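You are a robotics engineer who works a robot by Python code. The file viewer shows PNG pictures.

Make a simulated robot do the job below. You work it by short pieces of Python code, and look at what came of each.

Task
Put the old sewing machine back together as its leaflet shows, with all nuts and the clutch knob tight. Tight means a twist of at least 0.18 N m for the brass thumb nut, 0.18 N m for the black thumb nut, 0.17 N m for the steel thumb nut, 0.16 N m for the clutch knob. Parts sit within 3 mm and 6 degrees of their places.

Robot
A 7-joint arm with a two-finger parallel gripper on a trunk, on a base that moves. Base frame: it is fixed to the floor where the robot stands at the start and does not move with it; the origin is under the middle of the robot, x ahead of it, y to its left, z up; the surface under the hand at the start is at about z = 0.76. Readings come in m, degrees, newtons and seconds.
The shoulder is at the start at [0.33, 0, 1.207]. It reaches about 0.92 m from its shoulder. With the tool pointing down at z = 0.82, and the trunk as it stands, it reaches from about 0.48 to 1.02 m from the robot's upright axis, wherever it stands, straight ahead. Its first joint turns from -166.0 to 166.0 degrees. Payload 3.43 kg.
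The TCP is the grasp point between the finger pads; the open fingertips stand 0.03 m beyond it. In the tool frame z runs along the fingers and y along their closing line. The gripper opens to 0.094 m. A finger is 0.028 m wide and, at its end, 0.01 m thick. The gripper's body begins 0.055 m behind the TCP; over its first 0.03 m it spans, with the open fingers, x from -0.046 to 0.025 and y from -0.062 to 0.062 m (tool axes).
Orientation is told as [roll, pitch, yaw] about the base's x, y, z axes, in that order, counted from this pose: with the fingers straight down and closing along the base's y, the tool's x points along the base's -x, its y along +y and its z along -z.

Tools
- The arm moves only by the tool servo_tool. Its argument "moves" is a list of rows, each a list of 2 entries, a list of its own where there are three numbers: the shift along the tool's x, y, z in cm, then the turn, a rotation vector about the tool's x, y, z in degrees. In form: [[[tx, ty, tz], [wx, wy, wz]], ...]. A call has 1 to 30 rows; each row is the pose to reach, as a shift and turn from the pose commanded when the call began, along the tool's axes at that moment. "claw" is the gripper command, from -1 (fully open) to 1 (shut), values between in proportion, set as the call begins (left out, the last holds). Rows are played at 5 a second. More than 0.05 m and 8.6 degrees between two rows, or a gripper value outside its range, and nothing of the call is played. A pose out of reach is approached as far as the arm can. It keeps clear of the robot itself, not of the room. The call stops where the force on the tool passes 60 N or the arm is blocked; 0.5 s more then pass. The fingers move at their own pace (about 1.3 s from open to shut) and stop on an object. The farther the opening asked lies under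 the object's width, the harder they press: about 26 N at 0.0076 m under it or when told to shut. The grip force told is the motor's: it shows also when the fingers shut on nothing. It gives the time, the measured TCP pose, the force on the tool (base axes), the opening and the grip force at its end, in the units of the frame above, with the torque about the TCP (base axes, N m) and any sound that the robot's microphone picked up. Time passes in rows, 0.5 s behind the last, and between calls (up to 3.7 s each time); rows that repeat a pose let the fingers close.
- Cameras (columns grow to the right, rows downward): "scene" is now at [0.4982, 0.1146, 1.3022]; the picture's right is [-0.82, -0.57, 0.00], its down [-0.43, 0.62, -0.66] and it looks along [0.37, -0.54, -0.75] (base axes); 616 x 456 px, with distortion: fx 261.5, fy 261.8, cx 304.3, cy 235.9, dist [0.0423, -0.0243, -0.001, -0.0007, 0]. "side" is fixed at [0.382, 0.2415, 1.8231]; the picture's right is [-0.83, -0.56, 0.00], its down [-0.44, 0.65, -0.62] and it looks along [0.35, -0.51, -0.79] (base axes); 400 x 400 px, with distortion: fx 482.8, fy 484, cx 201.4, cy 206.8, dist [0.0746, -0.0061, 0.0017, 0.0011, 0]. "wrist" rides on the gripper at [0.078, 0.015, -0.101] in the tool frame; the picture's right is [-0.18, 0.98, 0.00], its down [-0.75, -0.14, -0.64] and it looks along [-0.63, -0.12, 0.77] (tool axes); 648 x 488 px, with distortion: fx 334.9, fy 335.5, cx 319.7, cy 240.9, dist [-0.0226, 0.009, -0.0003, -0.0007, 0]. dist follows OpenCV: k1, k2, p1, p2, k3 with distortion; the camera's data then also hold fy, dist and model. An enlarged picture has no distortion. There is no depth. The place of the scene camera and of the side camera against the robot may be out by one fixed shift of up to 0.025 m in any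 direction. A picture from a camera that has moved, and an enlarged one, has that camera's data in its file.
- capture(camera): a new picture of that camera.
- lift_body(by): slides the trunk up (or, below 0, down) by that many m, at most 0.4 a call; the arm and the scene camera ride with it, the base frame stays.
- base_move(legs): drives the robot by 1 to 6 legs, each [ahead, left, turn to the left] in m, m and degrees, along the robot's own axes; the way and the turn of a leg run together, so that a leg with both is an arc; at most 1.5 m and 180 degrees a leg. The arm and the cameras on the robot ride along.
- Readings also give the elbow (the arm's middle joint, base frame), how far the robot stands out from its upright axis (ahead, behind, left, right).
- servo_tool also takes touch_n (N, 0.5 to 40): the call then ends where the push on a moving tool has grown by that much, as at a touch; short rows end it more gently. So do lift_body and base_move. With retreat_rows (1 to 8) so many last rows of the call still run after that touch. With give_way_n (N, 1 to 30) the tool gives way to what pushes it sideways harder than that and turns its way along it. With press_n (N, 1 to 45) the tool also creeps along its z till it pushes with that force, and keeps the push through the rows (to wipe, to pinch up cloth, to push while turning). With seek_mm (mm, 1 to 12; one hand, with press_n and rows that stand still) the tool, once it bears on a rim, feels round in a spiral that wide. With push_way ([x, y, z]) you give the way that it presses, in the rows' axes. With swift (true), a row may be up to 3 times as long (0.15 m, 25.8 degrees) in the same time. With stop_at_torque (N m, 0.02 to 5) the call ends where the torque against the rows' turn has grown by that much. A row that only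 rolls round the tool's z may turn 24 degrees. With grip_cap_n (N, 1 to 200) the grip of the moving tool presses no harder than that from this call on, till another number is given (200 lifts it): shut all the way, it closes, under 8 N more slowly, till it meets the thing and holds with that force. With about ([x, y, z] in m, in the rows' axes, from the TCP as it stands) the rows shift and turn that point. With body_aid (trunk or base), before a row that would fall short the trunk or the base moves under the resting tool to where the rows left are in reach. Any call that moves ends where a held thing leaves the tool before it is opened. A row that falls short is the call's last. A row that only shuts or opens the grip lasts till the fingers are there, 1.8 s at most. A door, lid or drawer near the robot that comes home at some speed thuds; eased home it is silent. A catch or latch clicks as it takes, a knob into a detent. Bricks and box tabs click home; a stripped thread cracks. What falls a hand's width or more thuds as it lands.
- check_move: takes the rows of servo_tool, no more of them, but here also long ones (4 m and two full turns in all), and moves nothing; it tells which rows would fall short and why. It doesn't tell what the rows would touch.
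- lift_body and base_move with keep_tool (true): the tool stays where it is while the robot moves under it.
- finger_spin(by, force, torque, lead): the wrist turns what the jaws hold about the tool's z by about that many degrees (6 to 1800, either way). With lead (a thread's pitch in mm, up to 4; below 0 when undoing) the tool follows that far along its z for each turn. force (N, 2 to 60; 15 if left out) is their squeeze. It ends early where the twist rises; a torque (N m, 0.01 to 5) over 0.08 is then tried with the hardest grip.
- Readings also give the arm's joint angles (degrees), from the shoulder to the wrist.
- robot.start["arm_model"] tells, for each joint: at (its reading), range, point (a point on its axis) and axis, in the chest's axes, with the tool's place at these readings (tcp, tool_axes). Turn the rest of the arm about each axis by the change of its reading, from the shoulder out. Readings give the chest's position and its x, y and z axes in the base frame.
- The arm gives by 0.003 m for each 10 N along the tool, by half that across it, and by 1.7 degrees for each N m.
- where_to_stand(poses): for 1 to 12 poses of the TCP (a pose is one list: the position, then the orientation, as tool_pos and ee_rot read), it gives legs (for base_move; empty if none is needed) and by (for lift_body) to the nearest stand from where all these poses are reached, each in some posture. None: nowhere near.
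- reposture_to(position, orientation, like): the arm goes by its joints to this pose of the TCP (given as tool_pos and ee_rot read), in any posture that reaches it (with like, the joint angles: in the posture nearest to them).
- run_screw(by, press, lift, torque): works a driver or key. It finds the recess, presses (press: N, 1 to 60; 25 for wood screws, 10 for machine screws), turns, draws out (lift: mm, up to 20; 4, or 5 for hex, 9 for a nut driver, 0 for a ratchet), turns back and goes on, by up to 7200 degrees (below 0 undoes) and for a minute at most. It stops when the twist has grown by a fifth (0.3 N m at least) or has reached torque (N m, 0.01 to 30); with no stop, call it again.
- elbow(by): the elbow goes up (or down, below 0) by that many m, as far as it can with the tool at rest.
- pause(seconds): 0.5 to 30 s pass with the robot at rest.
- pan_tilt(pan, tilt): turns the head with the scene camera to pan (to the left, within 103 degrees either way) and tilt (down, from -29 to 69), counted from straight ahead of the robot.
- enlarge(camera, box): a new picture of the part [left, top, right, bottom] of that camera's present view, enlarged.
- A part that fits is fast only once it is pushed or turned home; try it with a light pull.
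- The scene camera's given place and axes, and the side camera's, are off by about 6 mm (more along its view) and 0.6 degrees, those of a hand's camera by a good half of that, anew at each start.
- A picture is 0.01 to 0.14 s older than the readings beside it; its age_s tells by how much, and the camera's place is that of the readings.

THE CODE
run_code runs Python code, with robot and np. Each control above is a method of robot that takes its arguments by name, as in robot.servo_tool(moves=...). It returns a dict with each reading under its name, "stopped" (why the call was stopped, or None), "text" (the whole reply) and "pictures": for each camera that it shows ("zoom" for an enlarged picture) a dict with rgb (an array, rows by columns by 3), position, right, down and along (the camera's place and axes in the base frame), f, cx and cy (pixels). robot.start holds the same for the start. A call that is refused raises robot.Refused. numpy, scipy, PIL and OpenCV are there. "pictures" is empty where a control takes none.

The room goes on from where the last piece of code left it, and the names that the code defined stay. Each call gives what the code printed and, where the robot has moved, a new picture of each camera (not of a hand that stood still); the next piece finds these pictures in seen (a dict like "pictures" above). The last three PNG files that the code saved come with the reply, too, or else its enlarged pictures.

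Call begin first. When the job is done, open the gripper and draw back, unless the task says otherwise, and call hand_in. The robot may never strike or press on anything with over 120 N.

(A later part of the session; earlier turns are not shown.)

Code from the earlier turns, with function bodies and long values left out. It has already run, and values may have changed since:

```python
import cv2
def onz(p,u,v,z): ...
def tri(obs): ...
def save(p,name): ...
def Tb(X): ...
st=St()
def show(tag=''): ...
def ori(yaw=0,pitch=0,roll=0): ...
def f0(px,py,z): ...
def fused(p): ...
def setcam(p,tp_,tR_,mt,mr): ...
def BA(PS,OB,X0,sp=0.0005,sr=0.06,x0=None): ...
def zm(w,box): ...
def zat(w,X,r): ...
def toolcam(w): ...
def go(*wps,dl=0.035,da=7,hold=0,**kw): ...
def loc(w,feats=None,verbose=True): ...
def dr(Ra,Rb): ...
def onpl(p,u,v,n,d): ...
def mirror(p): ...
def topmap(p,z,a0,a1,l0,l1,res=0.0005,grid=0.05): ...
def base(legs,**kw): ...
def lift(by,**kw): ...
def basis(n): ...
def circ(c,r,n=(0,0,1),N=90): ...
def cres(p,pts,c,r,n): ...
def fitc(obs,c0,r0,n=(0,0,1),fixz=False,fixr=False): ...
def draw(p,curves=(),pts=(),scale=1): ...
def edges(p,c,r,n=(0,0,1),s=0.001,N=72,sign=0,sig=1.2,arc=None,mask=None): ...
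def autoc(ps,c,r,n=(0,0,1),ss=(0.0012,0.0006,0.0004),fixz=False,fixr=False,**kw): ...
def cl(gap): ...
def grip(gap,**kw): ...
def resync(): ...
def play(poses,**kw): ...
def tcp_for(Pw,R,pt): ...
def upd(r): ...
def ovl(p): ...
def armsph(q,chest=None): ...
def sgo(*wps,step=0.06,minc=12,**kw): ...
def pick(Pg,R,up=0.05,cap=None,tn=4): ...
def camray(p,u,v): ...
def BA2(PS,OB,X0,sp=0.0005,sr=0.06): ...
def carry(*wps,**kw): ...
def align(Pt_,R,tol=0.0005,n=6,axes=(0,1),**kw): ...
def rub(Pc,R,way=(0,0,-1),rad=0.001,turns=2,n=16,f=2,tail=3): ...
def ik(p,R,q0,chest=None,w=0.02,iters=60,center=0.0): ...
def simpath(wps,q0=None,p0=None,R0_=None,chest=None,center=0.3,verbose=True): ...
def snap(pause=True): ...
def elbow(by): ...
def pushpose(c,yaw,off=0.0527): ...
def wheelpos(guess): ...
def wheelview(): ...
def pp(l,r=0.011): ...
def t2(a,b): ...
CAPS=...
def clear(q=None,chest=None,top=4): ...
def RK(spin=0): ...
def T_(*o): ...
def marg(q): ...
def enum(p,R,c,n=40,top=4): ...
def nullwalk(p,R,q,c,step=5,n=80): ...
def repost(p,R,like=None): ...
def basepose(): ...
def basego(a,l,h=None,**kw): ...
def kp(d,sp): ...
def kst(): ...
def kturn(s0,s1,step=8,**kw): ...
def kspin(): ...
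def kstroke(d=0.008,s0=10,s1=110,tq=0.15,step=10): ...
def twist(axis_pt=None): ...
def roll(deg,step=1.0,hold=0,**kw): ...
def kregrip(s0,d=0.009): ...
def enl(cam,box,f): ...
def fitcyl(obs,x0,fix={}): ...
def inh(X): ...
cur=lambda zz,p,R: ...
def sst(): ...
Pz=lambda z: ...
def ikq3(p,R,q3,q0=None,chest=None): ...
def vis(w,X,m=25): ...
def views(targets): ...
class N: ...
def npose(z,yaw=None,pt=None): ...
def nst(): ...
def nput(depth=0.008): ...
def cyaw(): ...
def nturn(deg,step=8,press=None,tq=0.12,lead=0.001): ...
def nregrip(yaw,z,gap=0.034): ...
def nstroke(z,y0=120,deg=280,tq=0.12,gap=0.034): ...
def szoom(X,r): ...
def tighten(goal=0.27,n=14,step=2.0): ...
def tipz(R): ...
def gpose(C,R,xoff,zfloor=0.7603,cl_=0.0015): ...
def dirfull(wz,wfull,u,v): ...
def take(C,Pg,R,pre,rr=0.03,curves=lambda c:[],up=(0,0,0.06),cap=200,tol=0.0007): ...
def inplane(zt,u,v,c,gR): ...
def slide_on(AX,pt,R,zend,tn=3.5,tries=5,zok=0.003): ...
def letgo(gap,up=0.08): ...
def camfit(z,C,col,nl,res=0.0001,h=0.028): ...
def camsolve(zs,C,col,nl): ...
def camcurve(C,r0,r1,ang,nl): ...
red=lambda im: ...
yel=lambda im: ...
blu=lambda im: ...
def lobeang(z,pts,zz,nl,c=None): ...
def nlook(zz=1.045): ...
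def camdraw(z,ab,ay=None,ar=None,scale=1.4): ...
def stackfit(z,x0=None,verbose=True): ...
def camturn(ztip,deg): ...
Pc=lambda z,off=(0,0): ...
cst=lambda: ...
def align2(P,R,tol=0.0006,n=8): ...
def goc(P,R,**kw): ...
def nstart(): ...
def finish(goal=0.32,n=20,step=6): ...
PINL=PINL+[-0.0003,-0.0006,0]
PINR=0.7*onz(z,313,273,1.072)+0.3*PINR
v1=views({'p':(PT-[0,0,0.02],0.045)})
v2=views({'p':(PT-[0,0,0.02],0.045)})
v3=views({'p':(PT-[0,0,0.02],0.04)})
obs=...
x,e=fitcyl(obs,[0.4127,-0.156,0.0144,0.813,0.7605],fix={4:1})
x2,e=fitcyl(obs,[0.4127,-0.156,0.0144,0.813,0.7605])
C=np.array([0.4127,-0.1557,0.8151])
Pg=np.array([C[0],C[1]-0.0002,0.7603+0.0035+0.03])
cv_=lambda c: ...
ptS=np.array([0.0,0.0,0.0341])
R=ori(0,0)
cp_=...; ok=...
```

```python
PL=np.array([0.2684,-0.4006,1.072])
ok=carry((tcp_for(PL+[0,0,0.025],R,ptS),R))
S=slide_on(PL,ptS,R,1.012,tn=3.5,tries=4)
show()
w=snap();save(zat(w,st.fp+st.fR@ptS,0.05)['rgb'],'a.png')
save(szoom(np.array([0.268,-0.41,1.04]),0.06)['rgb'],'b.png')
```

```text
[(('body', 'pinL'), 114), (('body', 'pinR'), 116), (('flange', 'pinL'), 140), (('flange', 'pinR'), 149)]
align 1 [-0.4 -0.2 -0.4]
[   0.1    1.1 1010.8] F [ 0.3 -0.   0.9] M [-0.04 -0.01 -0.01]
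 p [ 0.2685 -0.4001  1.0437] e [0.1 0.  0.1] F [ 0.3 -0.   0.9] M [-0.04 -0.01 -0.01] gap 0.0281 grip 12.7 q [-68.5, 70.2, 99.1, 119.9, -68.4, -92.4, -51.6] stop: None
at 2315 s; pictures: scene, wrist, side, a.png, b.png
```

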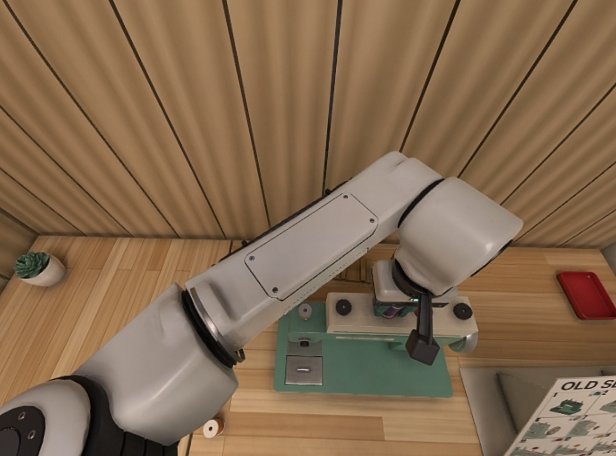

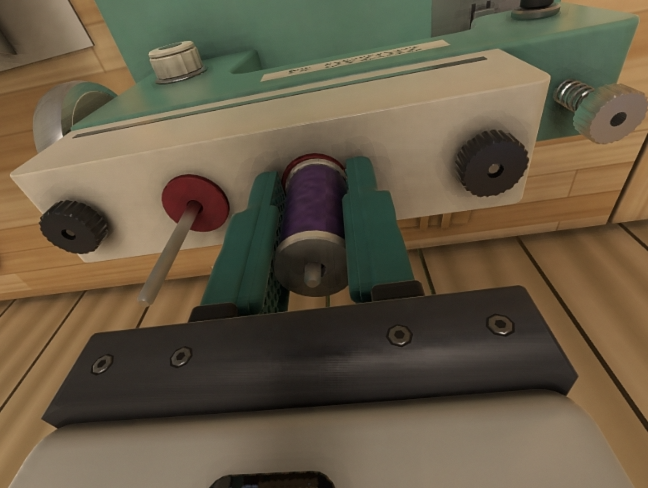

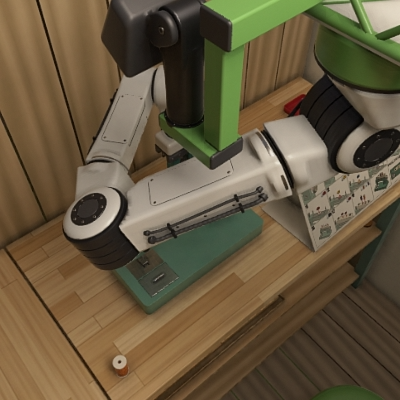

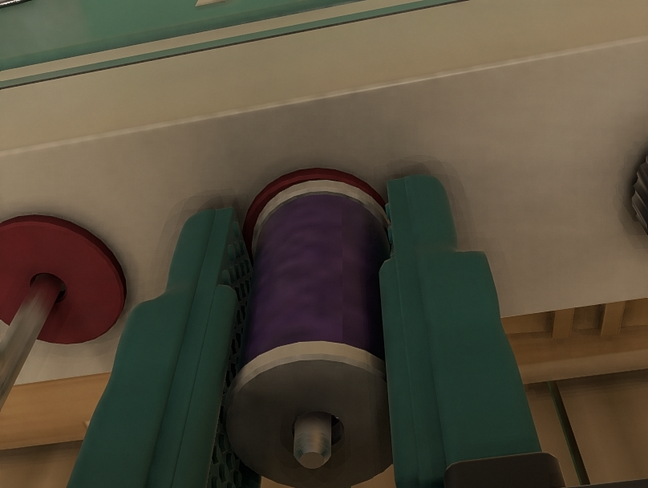

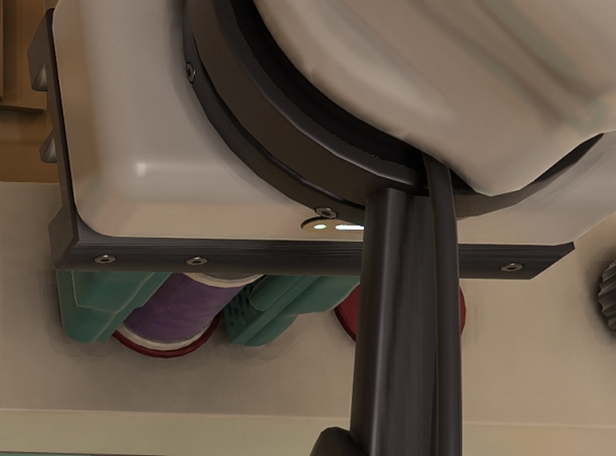

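```python
st.filt=False
go((st.cp+[0,0,-0.0015],None),dl=0.0007,touch_n=2);show()
print(((st.fp+st.fR@ptS)*1e3).round(1))
letgo(0.038,up=0.095)
show()
CAPS['purple']=(np.array([0.2684,-0.4006,1.02]),np.array([0.2684,-0.4006,1.058]),0.016)
w=snap();z=zat(w,np.array([0.2684,-0.42,1.04]),0.06)
save(draw(z,[circ([0.2684,-0.4006,1.0662],0.0143),circ([0.2684,-0.4006,1.012],0.0143)]),'a.png')
```

```text
STOPPED stopped in row 3: the force on the tool changed by as much a
 p [ 0.2686 -0.4     1.0437] e [0.1 0.1 0.1] F [-0.8  0.5  1.3] M [ 0.01 -0.03 -0.01] gap 0.0281 grip 12.6 q [-68.5, 70.1, 99.0, 119.8, -68.4, -92.5, -51.6] stop: stopped in row 3: the force on the tool changed by as much as was asked; the commanded pose now lies on the row's line, as far along as the tool got 
[ 268.5 -399.5 1010.8]
 p [ 0.2702 -0.4002  1.1415] e [0.1 0.1 0. ] F [-0.3  0.6  0.8] M [0.02 0.01 0.01] gap 0.0384 grip 0.0 q [-66.1, 76.9, 87.6, 123.2, -80.2, -99.2, -55.2] stop: None
at 2320 s; pictures: scene, wrist, side, a.png
```

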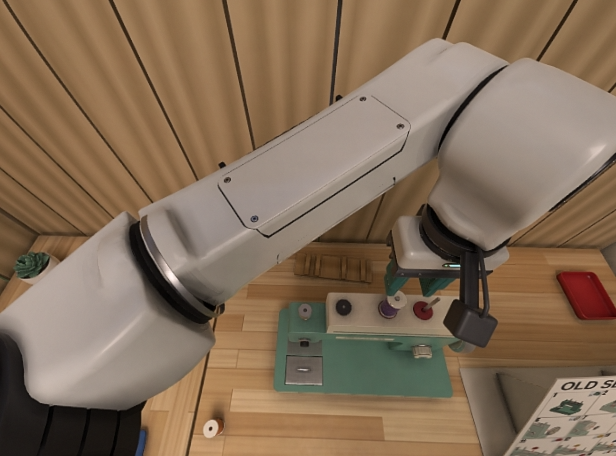

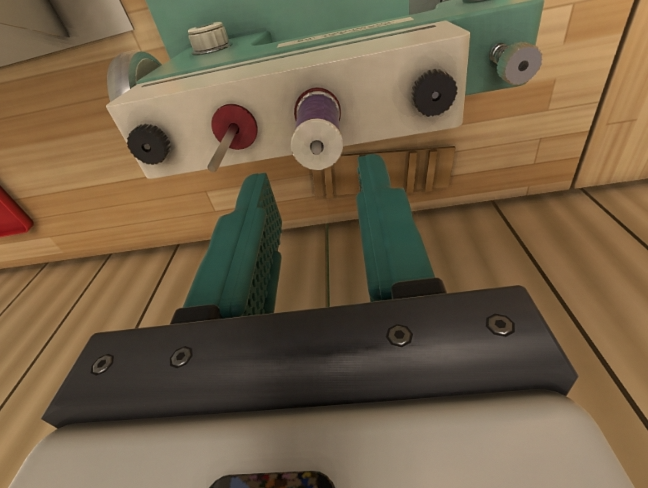

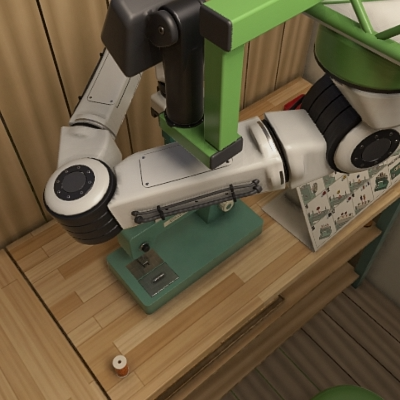

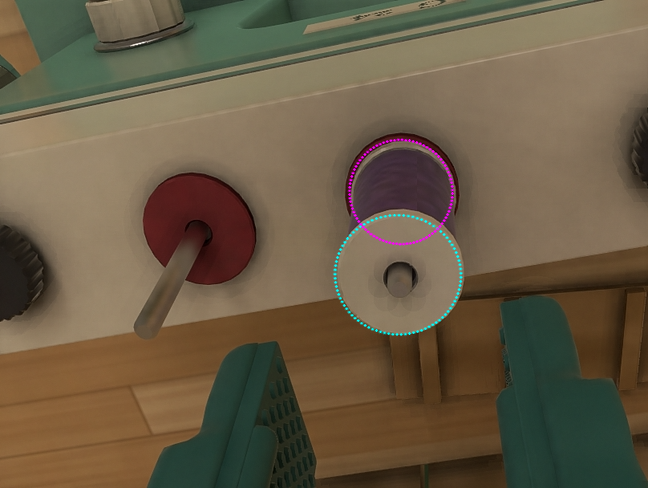

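```python
ch=Tb(st.r['chest position']);print(ch)
import itertools
for cxy in ([-0.069,-0.435],[-0.15,-0.45],[-0.2,-0.47]):
  for yaw in (0,30,60):
    chest=np.array([*cxy,1.36]);print('---',chest,yaw)
    try:
        q=simpath([(np.array([0.2,-0.2,1.14]),ori(yaw/2,0)),(np.array([0.085,-0.076,1.0]),ori(yaw,0))],chest=chest,verbose=False)
        q=simpath([(np.array([0.085,-0.076,0.794]),ori(yaw,0))],q0=q,chest=chest)
    except Exception as e: print(e)
```

```text
[-0.0681 -0.4361  1.3839]
--- [-0.069 -0.435  1.36 ] 0
[ 0.085 -0.076  0.794] [-119.   60.  116.   85.  -59.  -65.   21.] err 0.0 [(('body', 'orange'), 27), (('flange', 'orange'), 53), (('body', 'table'), 86)]
--- [-0.069 -0.435  1.36 ] 30
[ 0.085 -0.076  0.794] [-119.   60.  116.   85.  -59.  -65.   -9.] err 0.0 [(('body', 'orange'), 27), (('flange', 'orange'), 53), (('body', 'table'), 86)]
--- [-0.069 -0.435  1.36 ] 60
[ 0.085 -0.076  0.794] [-119.   59.  116.   85.  -59.  -65.  -39.] err 0.0 [(('body', 'orange'), 27), (('flange', 'orange'), 53), (('body', 'table'), 86)]
--- [-0.15 -0.45  1.36] 0
[ 0.085 -0.076  0.794] [-105.   57.  109.   74.  -61.  -66.   20.] err 0.0 [(('body', 'orange'), 27), (('flange', 'orange'), 53), (('body', 'table'), 86)]
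--- [-0.15 -0.45  1.36] 30
[ 0.085 -0.076  0.794] [-105.   57.  109.   74.  -61.  -66.  -10.] err 0.0 [(('body', 'orange'), 27), (('flange', 'orange'), 53), (('body', 'table'), 86)]
--- [-0.15 -0.45  1.36] 60
[ 0.085 -0.076  0.794] [-105.   57.  108.   74.  -61.  -66.  -40.] err 0.0 [(('body', 'orange'), 27), (('flange', 'orange'), 53), (('body', 'table'), 86)]
--- [-0.2  -0.47  1.36] 0
[ 0.085 -0.076  0.794] [-95.  57. 103.  63. -64. -66.  23.] err 0.0 [(('body', 'orange'), 27), (('flange', 'orange'), 53), (('body', 'table'), 86)]
--- [-0.2  -0.47  1.36] 30
[ 0.085 -0.076  0.794] [-95.  57. 103.  63. -63. -66.  -7.] err 0.0 [(('body', 'orange'), 27), (('flange', 'orange'), 53), (('body', 'table'), 86)]
--- [-0.2  -0.47  1.36] 60
[ 0.085 -0.076  0.794] [-95.  57. 103.  63. -63. -66. -37.] err 0.0 [(('body', 'orange'), 27), (('flange', 'orange'), 53), (('body', 'table'), 86)]
at 2320 s; pictures: none, as the robot has not moved
```

```python
st.filt=True
ok=carry((np.array([0.27,-0.39,1.17]),ori(0,0)))
basego(-0.50,-0.465)
show()
R=ori(0,0)
OT=np.array([0.085,-0.076,0.8146])
simpath([(np.array([0.13,-0.2,1.14]),R),(np.array([0.11,-0.09,1.0]),R),(np.array([0.12,-0.085,0.89]),R),(np.array([0.085,-0.076,0.794]),R)])
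ok=carry((np.array([0.13,-0.2,1.14]),R))
lift(-0.03)
ok=ok and carry((np.array([0.11,-0.09,1.0]),R),(np.array([0.12,-0.085,0.89]),R))
if ok:
    grip(0.06)
    o1=views({'p':(OT-[0,0,0.02],0.045)})
    ok=carry((np.array([0.075,-0.072,0.87]),R))
    o2=views({'p':(OT-[0,0,0.02],0.045)})
    cv2_=[circ(OT,0.0143),circ(OT,0.0035),circ([*OT[:2],0.7603],0.0143)]
    save(draw(o1['p'],cv2_),'a.png');save(draw(o2['p'],cv2_),'b.png')
show()
```

```text
[(('body', 'purple'), 151), (('body', 'pinL'), 153), (('body', 'pinR'), 156), (('fore', 'wall'), 174)]
chest [-0.173  -0.4594  1.3878] [0.0602, -0.2116, -14.1] None
axis (array([-0.5031, -0.4647]), 1.0)
 p [ 0.1683 -0.4137  1.171 ] e [0.1 0.1 0.1] F [-0.9  0.1 -0.5] M [ 0.02 -0.01 -0.01] gap 0.0384 grip 0.0 q [-66.9, 81.9, 86.3, 122.9, -85.2, -97.6, -54.6] stop: None 
[ 0.13 -0.2   1.14] [-164.  124.   79.   22. -164. -115.   71.] err 623.1 [(('upper', 'table'), -70), (('upper', 'under'), -70), (('elbow', 'ltable'), -70)]
[ 0.11 -0.09  1.  ] [-164.  124.   48.   37. -138. -115.   83.] err 406.7 [(('upper', 'table'), -70), (('upper', 'under'), -70), (('elbow', 'orange'), -56)]
[ 0.12  -0.085  0.89 ] [-164.  124.   22.   57. -151. -115.   48.] err 370.1 [(('upper', 'table'), -70), (('upper', 'under'), -70), (('elbow', 'orange'), -59)]
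[ 0.085 -0.076  0.794] [-164.  109.   16.   84. -153. -115.   34.] err 327.8 [(('upper', 'table'), -70), (('upper', 'under'), -70), (('elbow', 'table'), -70)]
SHORT time_s: 2324.0
tool_pos: [0.7298, -0.2307, 1.155]
ee_rot: [0.1, 0.1, -15.0]
contact_force: [0.4, -0.8, -0.3]
moment: [-0.02, -0.03, -0.01]
finger_gap: 0.0384
grip_force: 0.0
joint angles: [-84.1, 80.6, 88.5, 120.8, -82.6, -96.2, -35.3]
elbow: [0.542, 0.0416, 1.3301]
joints allow a turn about the tool's z of: [20.0, -140.0]
trunk travel left (down, up): [-0.582, 0.028]
robot x, y, heading: [0.0609, -0.2114, -14.2]
stands out: [0.739, 0.45, 0.437, 0.297]
chest position: [0.3799, -0.2929, 1.3902]
chest axes: [[0.9695, -0.2452, -0.0001], [0.2452, 0.9695, -0.0001], [0.0002, 0.0001, 1.0]]
head pan, tilt: [0.1, 58.0]
stops so far: 1
chest [ 0.3425 -0.1314  0.5424] None
 p [0.6636 0.0176 0.3118] e [0.1 0.1 0.1] F [-0.3  0.4 -0.1] M [-0.01 -0.01 -0.02] gap 0.0384 grip 0.0 q [-84.0, 81.3, 88.4, 120.8, -83.2, -96.0, -35.5] stop: None
at 2325 s; pictures: scene, wrist, side
```

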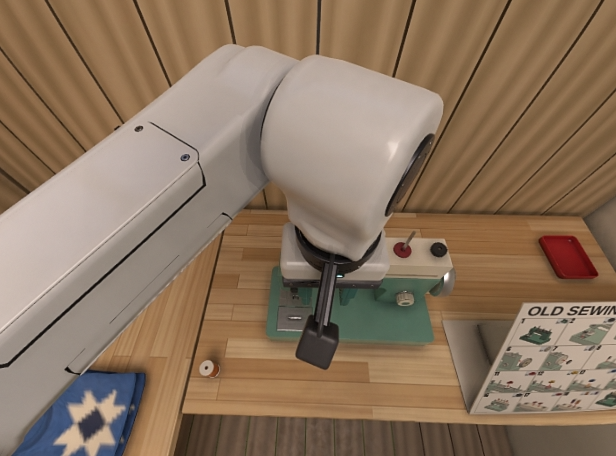

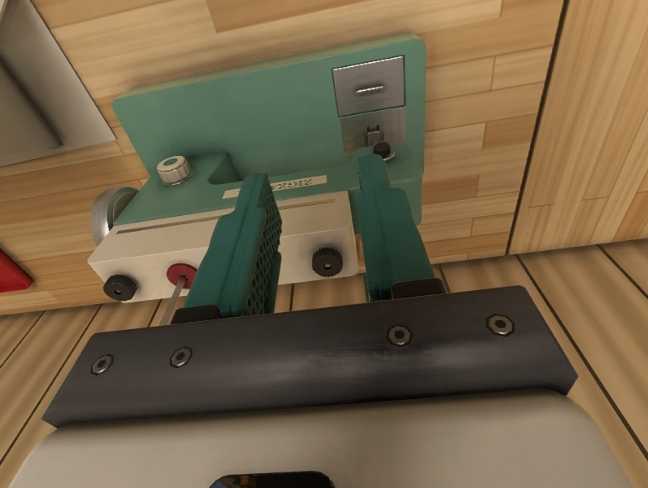

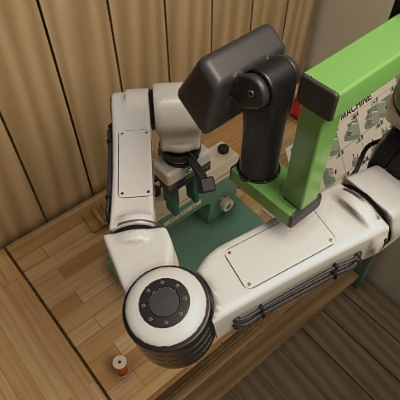

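```python
OT=np.array([0.667,0.106,0])
upd(robot.pause(seconds=0.5));resync();show()
print(Tb(st.r['chest position']),basepose(),clear())
ORG=np.array([0.085,-0.076,0.8146])
s=szoom(np.array([0.268,-0.49,1.03]),0.07)
save(draw(s,[circ(PINR,0.0025),circ([PINR[0],PINR[1],1.012],0.016),circ([0.2665,-0.5225,1.022],0.014)]),'a.png')
R=ori(0,0)
simpath([(np.array([0.13,-0.2,1.11]),R),(np.array([0.11,-0.09,1.0]),R),(np.array([0.12,-0.085,0.89]),R),(np.array([0.085,-0.076,0.794]),R)])
```

```text
p [ 0.1479 -0.3091  1.1255] e [0.1 0.1 0.1] F [ 0.1 -0.2  0.2] M [-0.03 -0.01 -0.01] gap 0.0384 grip 0.1 q [-84.1, 81.2, 88.4, 120.9, -83.2, -95.9, -35.5] stop: None 
[-0.172  -0.4588  1.357 ] (array([-0.5025, -0.4643]), 0.9000000000000004) [(('body', 'purple'), 155), (('body', 'pinL'), 159), (('body', 'postL'), 174), (('body', 'cover'), 179)]
[ 0.13 -0.2   1.11] [-96.  88.  95. 112. -86. -86. -15.] err 0.0 [(('body', 'cover'), 194), (('body', 'snut'), 201), (('body', 'postL'), 201)]
[ 0.11 -0.09  1.  ] [-101.   80.  103.   93.  -79.  -77.    6.] err 0.0 [(('body', 'arm'), 178), (('body', 'snut'), 187), (('body', 'cover'), 201)]
[ 0.12  -0.085  0.89 ] [-98.  68. 106.  81. -70. -72.  11.] err 0.0 [(('body', 'orange'), 126), (('body', 'arm'), 128), (('flange', 'arm'), 147)]
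[ 0.085 -0.076  0.794] [-101.   57.  106.   70.  -62.  -66.   21.] err 0.0 [(('body', 'orange'), 27), (('flange', 'orange'), 53), (('body', 'table'), 86)]
at 2326 s; pictures: scene, wrist, side, a.png
```

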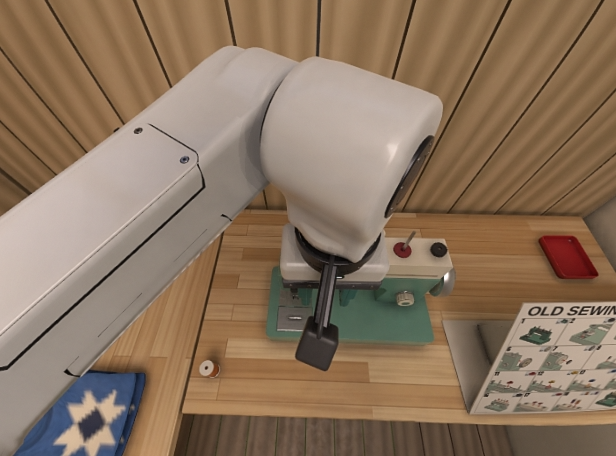

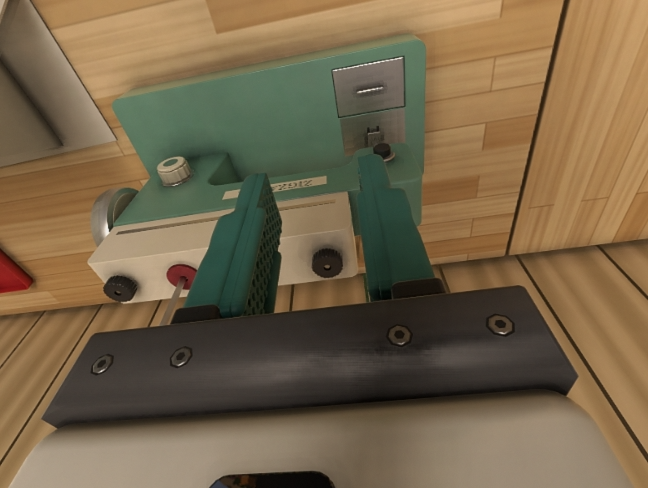

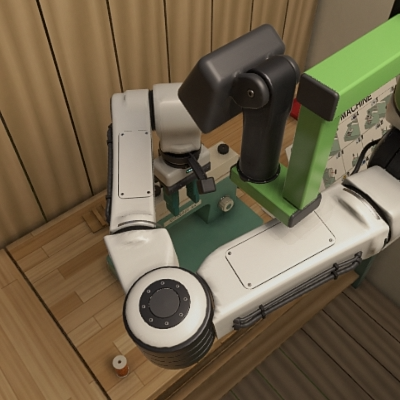

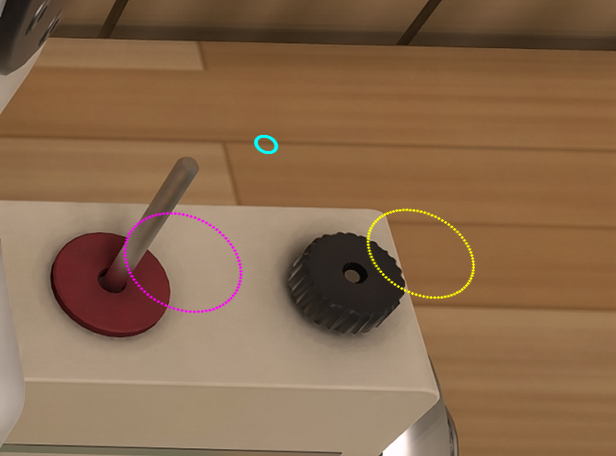

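```python
st.filt=True
w=snap();save(draw(zat(w,np.array([0.268,-0.324,1.02]),0.03),[circ([0.2682,-0.324,1.022],0.013)]),'c.png')
ok=carry((np.array([0.13,-0.2,1.11]),R),(np.array([0.11,-0.09,1.0]),R),(np.array([0.12,-0.085,0.89]),R))
if ok:
    grip(0.06)
    o1=views({'p':(ORG-[0,0,0.02],0.045)})
    ok=carry((np.array([0.075,-0.072,0.87]),R))
    o2=views({'p':(ORG-[0,0,0.02],0.045)})
    cvo=[circ(ORG,0.0143),circ(ORG,0.0035),circ([*ORG[:2],0.7603],0.0143)]
    save(draw(o1['p'],cvo),'a.png');save(draw(o2['p'],cvo),'b.png')
show()
```

```text
[(('body', 'arm'), 127), (('body', 'orange'), 127), (('flange', 'arm'), 146), (('flange', 'orange'), 153)]
['w', 'p']
[(('body', 'orange'), 104), (('flange', 'orange'), 129), (('body', 'bed'), 156), (('cam', 'orange'), 162)]
['w', 'p']
 p [ 0.0767 -0.0705  0.8698] e [-0.1 -0.2  0. ] F [-0.5 -0.4  0.1] M [ 0.02 -0.    0.05] gap 0.06 grip 0.1 q [-105.0, 64.9, 105.9, 81.8, -66.3, -72.0, 16.9] stop: None
at 2334 s; pictures: scene, wrist, side, c.png, a.png, b.png
```

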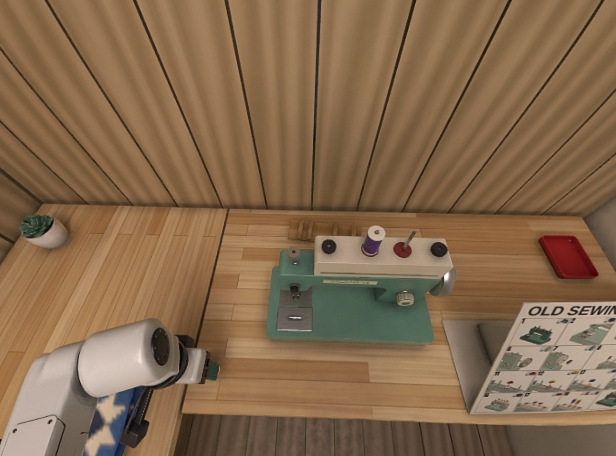

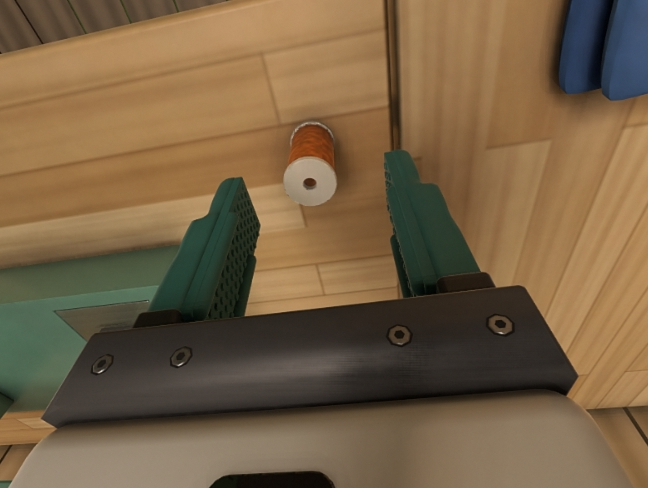

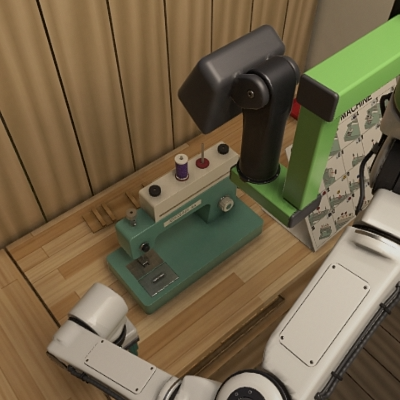

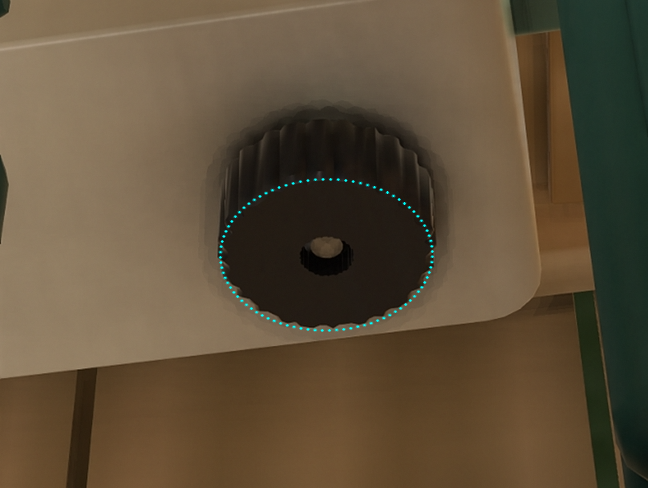

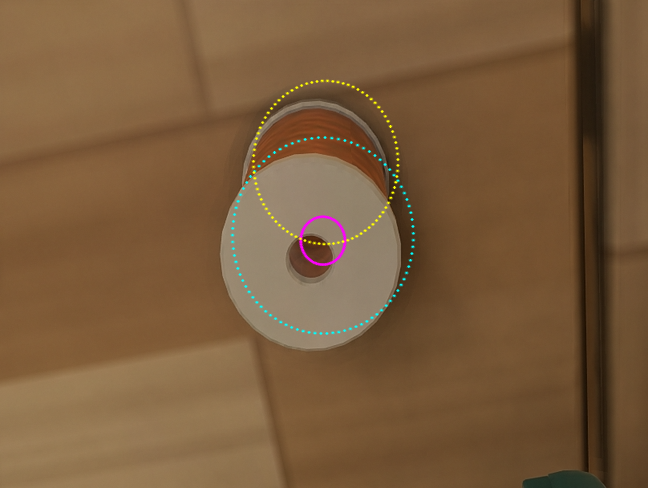

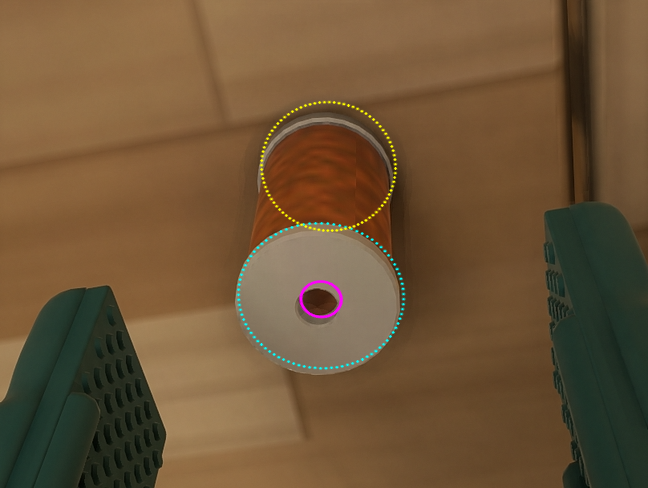

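```python
print(tri([(o1['p'],309,258),(o2['p'],317,306)]))
A=onz(o1['p'],309,258,0.8148);B=onz(o2['p'],317,306,0.8148);print(A,B)
obs=[(o1['p'],[(221,255),(401,255),(311,350),(247,322),(375,322)],0),
     (o2['p'],[(235,303),(400,303),(318,375),(260,355),(377,353),(318,234)],0),
     (o1['p'],[(315,98),(245,170),(389,185),(265,122),(368,123)],1),
     (o2['p'],[(325,113),(258,180),(392,180),(280,130),(373,131)],1)]
xo,e=fitcyl(obs,[0.087,-0.077,0.0144,0.8148,0.7605],fix={4:1});print(xo,e)
Co=np.r_[(A[:2]+B[:2]+2*xo[:2])/4,0.8146];print(Co)
CAPS.pop('orange',None)
Pg=np.array([Co[0],Co[1]-0.0002,0.7603+0.0035+0.03])
grip(0.044);st.filt=True
go((Pg+[0,0,0.065],R),dl=0.01);align(Pg+[0,0,0.06],R,tol=0.001)
cv_=lambda c:[circ(c,0.0143),circ(c,0.0035),circ(c-[0,0,0.0543],0.0143)]
cO,gR,zt=take(Co,Pg,R,0.034,rr=0.045,curves=cv_,up=(0,0,0.06),cap=14)
```

```text
(array([ 0.0883, -0.0782,  0.8107]), [0.7, 0.7])
[ 0.0871 -0.0786  0.8148] [ 0.0861 -0.0769  0.8148]
[ 0.0876 -0.0777  0.0145  0.8128  0.7605] 0.4950703490937248
[ 0.0871 -0.0777  0.8146]
align 1 [ 0.3  0.5 -0.4]
align 5 [ 0.2 -0.4 -0.9]
at [-0.3 -0.2 -0.7] [ 0.1 -0.9  0.2] [(('body', 'table'), 86), (('body', 'ltable'), 89)]
grip p [ 0.0866 -0.0784  0.7926] e [ 0.2 -0.1 -0.2] F [ 0.1 -0.5  1.2] M [-0.05  0.02 -0.01] gap 0.0282 grip 12.8 q [-100.5, 58.3, 107.7, 70.4, -63.1, -64.9, 19.9] stop: None 
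up p [ 0.0881 -0.0784  0.865 ] e [ 0.3 -0.1 -0.2] F [ 0.2 -0.4  0.3] M [ 0.02 -0.    0.02] gap 0.0282 grip 13.6 q [-103.6, 63.9, 105.4, 81.7, -64.9, -72.4, 15.3] stop: None 
in hand [-0.0006 -0.     -0.0221]
at 2347 s; pictures: scene, wrist, side, a.png
```

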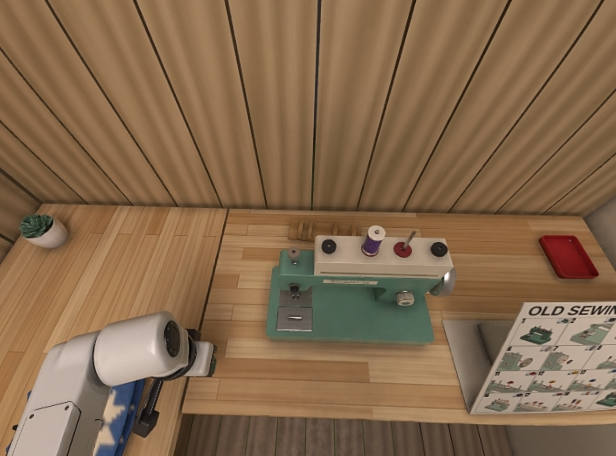

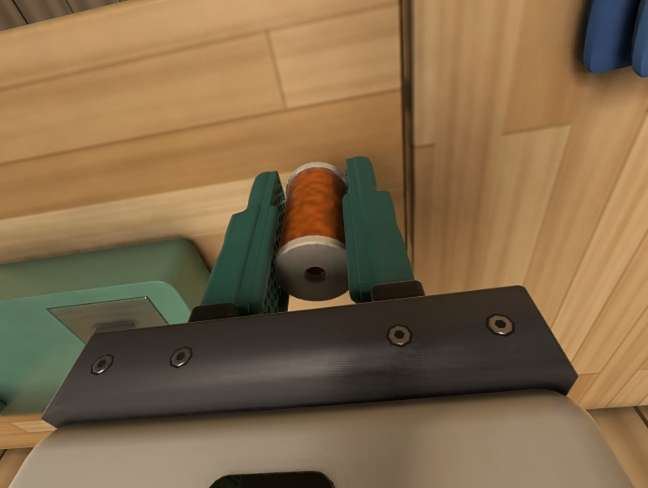

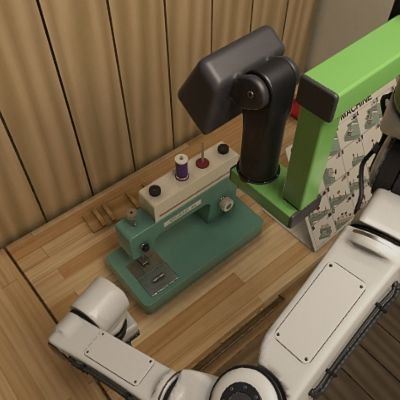

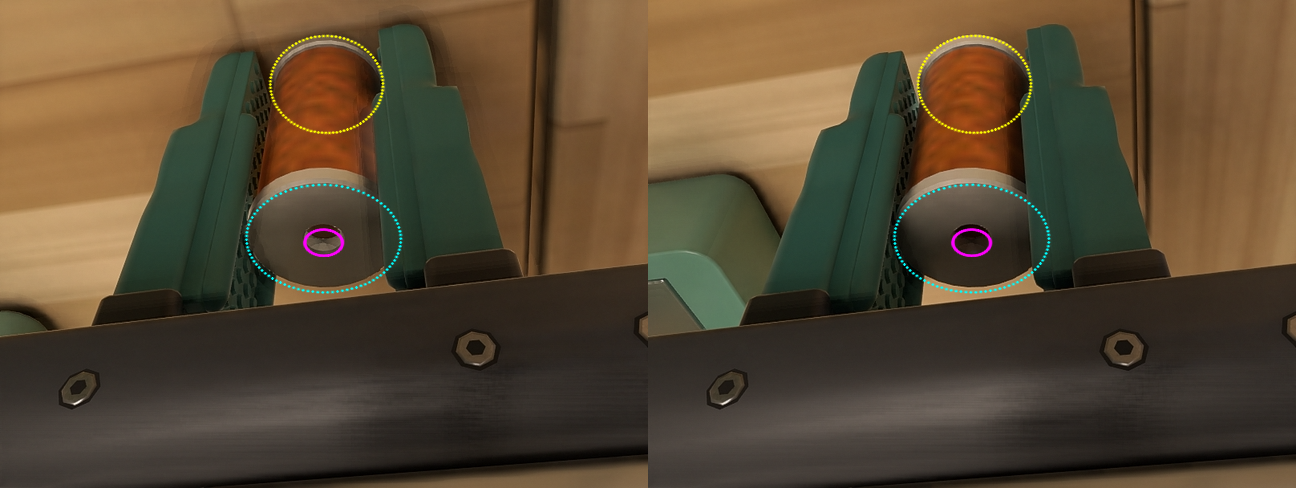

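```python
ptO=np.array([-0.0005,0.0,0.0323])
R9=ori(-75,0)
ok=carry((np.array([0.10,-0.09,1.0]),ori(0,0)),(np.array([0.14,-0.2,1.13]),ori(-15,0)))
if ok:
    lift(0.025)
    wps=[(np.array([0.20,-0.38,1.16]),ori(-45,0)),(np.array([0.25,-0.49,1.15]),R9),(np.array([0.2684,-0.4608,1.12]),R9),(np.array([0.2684,-0.4608,1.044]),R9)]
    simpath(wps)
    ok=carry(*wps[:2])
if ok:
    u1=views({'R':(PINR-[0,0,0.02],0.04)})
    ok=carry((np.array([0.295,-0.485,1.14]),R9))
    u2=views({'R':(PINR-[0,0,0.02],0.04)})
    save(np.hstack([draw(u1['R'],cp_(PINR)),draw(u2['R'],cp_(PINR))]),'a.png')
show()
```

```text
[(('body', 'cover'), 203), (('body', 'postL'), 207), (('body', 'snut'), 209), (('body', 'purple'), 217)]
chest [-0.1729 -0.4589  1.3804] None
[ 0.2  -0.38  1.16] [-69.  92.  94. 116. -90. -86.  -1.] err 0.0 [(('body', 'purple'), 145), (('body', 'pinL'), 147), (('body', 'pinR'), 157)]
[ 0.25 -0.49  1.15] [-49.  92.  95. 107. -90. -84.  18.] err 0.0 [(('body', 'pinR'), 134), (('body', 'purple'), 148), (('body', 'pinL'), 151)]
[ 0.268 -0.461  1.12 ] [-51.  89.  98. 103. -87. -82.  24.] err 0.0 [(('body', 'pinR'), 102), (('body', 'purple'), 111), (('body', 'pinL'), 115)]
[ 0.268 -0.461  1.044] [-50.  82. 103. 100. -80. -78.  25.] err 0.0 [(('body', 'pinR'), 26), (('body', 'purple'), 46), (('flange', 'pinR'), 52)]
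[(('body', 'pinR'), 136), (('body', 'purple'), 150), (('body', 'pinL'), 154), (('flange', 'pinR'), 163)]
['w', 'R']
[(('body', 'pinR'), 129), (('body', 'purple'), 145), (('body', 'pinL'), 149), (('fore', 'wall'), 154)]
['w', 'R']
 p [ 0.2942 -0.4866  1.1427] e [ -0.    0.2 -74.8] F [ 0.5 -1.   0.1] M [ 0.   -0.01 -0.02] gap 0.0282 grip 12.9 q [-46.1, 81.9, 86.8, 97.7, -82.2, -94.3, 24.6] stop: None
at 2358 s; pictures: scene, wrist, side, a.png
```

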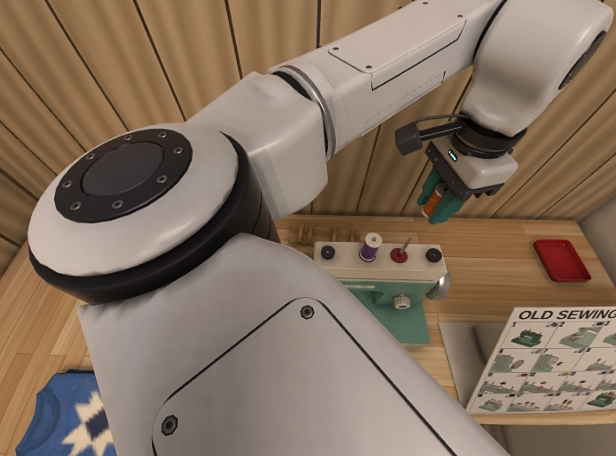

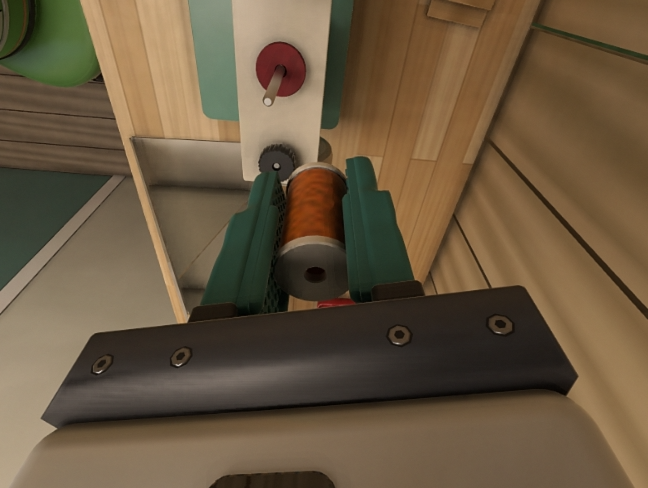

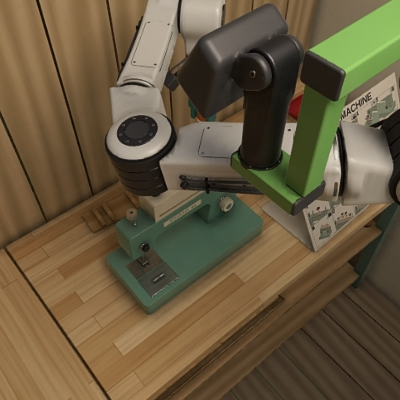

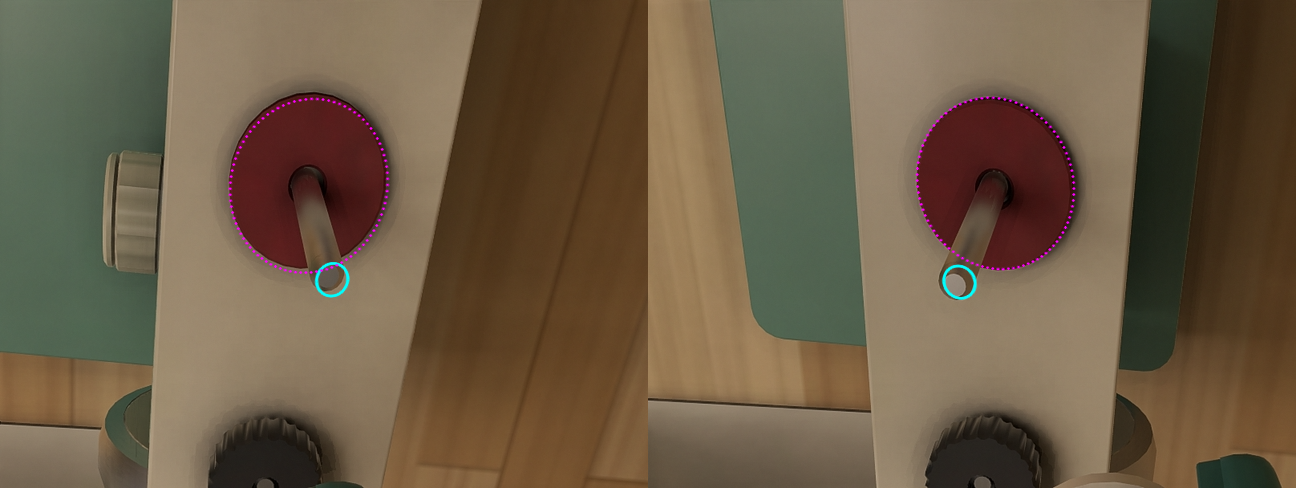

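```python
PR=np.array([0.2678,-0.4608,1.072])
ok=carry((tcp_for(PR+[0,0,0.025],R9,ptO),R9))
S=slide_on(PR,ptO,R9,1.012,tn=3.5,tries=4)
show();print(clear())
w=snap();save(zat(w,st.fp+st.fR@ptO-[0,0,-0.02],0.06)['rgb'],'a.png')
```

```text
[(('body', 'pinR'), 112), (('body', 'purple'), 121), (('body', 'pinL'), 124), (('flange', 'pinR'), 138)]
align 4 [-0.6 -0.1  1.1]
STOPPED stopped in row 27: the force on the tool changed by as much 
[  -1.2   -1.  1026.2] F [ 1.7  3.4 -0.6] M [-0.04 -0.04  0.  ]
STOPPED stopped in row 9: the force on the tool changed by as much a
[  -0.2    0.8 1012.4] F [-1.7 -1.   1.3] M [-0.   -0.03  0.  ]
 p [ 0.2676 -0.4596  1.045 ] e [ -0.1  -0.1 -75. ] F [-1.7 -1.   1.3] M [-0.   -0.03  0.  ] gap 0.0282 grip 12.9 q [-52.5, 73.7, 95.5, 100.0, -73.0, -87.6, 27.2] stop: stopped in row 9: the force on the tool changed by as much as was asked; the commanded pose now lies on the row's line, as far along as the tool got 
[(('body', 'pinR'), 26), (('body', 'purple'), 46), (('body', 'pinL'), 51), (('flange', 'pinR'), 52)]
at 2371 s; pictures: scene, wrist, side, a.png
```

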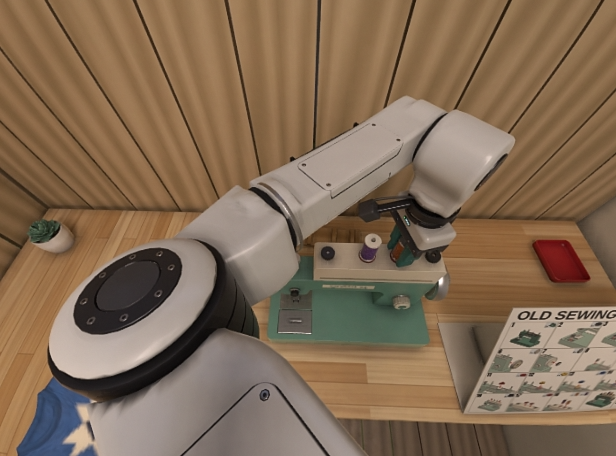

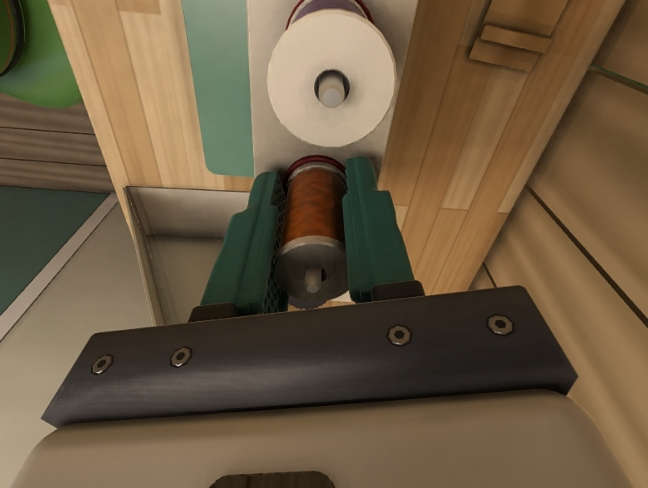

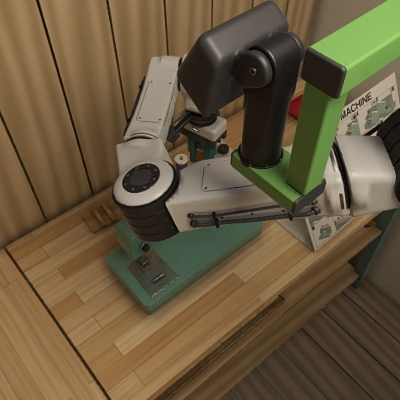

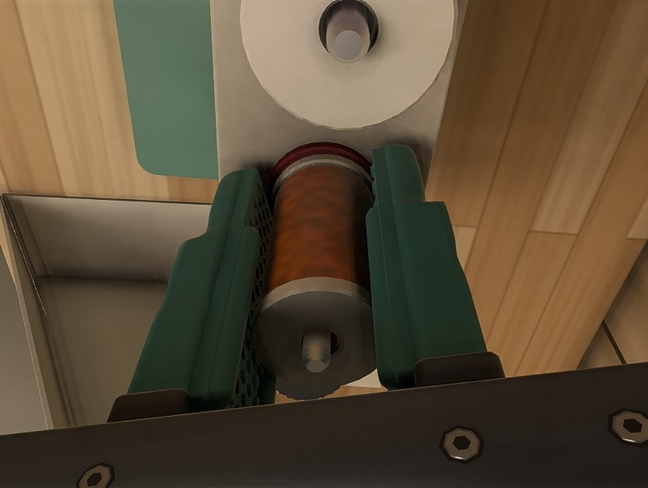

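```python
letgo(0.038,up=0.10)
show()
CAPS['orange']=(np.array([0.268,-0.4608,1.02]),np.array([0.268,-0.4608,1.058]),0.016)
ok=carry((np.array([0.25,-0.44,1.16]),ori(-30,0)),(np.array([0.15,-0.43,1.15]),ori(0,20)))
w=snap();z=zat(w,np.array([0.2684,-0.43,1.04]),0.065)
cs=[]
for P in (PL,PR): cs+= [circ([P[0],P[1],1.0662],0.0143),circ([P[0],P[1],1.012],0.0143)]
save(z['rgb'],'a.png');save(draw(z,cs),'b.png')
```

```text
p [ 0.2692 -0.4607  1.1456] e [ -0.   -0.1 -75. ] F [ 0.5 -0.8  0.2] M [-0.01  0.02  0.  ] gap 0.0383 grip 0.0 q [-51.7, 80.7, 86.9, 103.2, -81.7, -95.0, 25.0] stop: None 
[(('body', 'orange'), 174), (('body', 'purple'), 175), (('body', 'pinR'), 178), (('body', 'pinL'), 179)]
at 2380 s; pictures: scene, wrist, side, a.png, b.png
```

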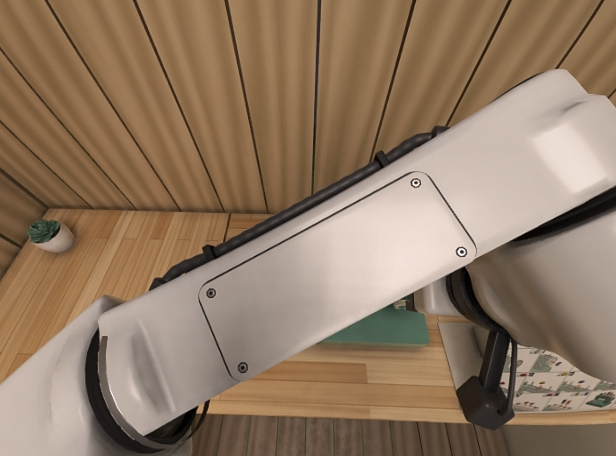

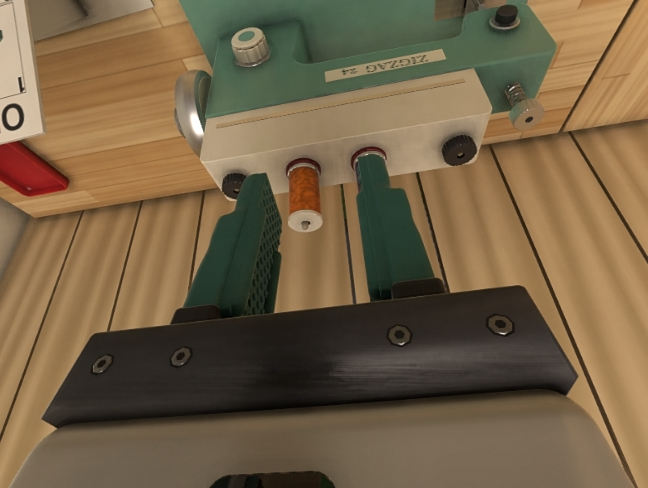

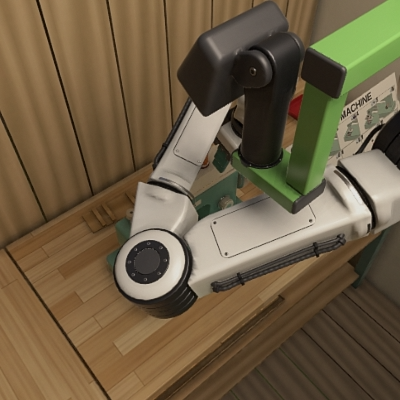

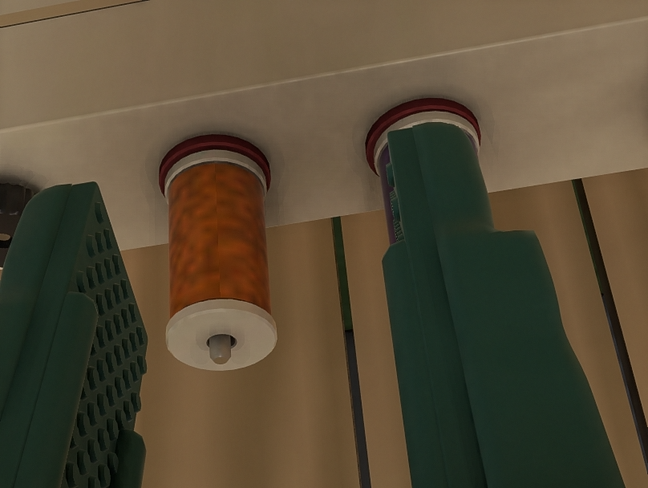

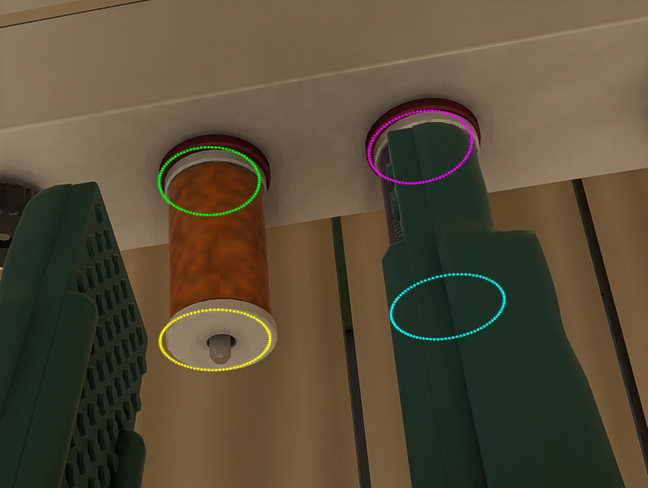

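```python
grip(0.094)
ok=carry((np.array([0.14,-0.25,1.14]),ori(0,0)),(np.array([0.09,-0.08,1.02]),ori(0,0)))
show()
s=robot.capture(camera='scene')['pictures']['scene']['rgb']
def E(box): return robot.enlarge(camera='scene',box=box)['pictures']['zoom']['rgb']
save(E([255,210,465,360]),'a.png')
save(E([455,295,616,420]),'b.png')
```

```text
[(('body', 'arm'), 207), (('body', 'snut'), 214), (('body', 'cover'), 225), (('flange', 'arm'), 236)]
 p [ 0.0938 -0.0817  1.0213] e [ 0.2 -0.2 -0.2] F [0.2 0.1 0.4] M [-0.01  0.04  0.01] gap 0.0941 grip 0.2 q [-105.1, 73.3, 97.3, 94.3, -72.5, -84.0, 10.0] stop: None
at 2387 s; pictures: scene, wrist, side, a.png, b.png
```

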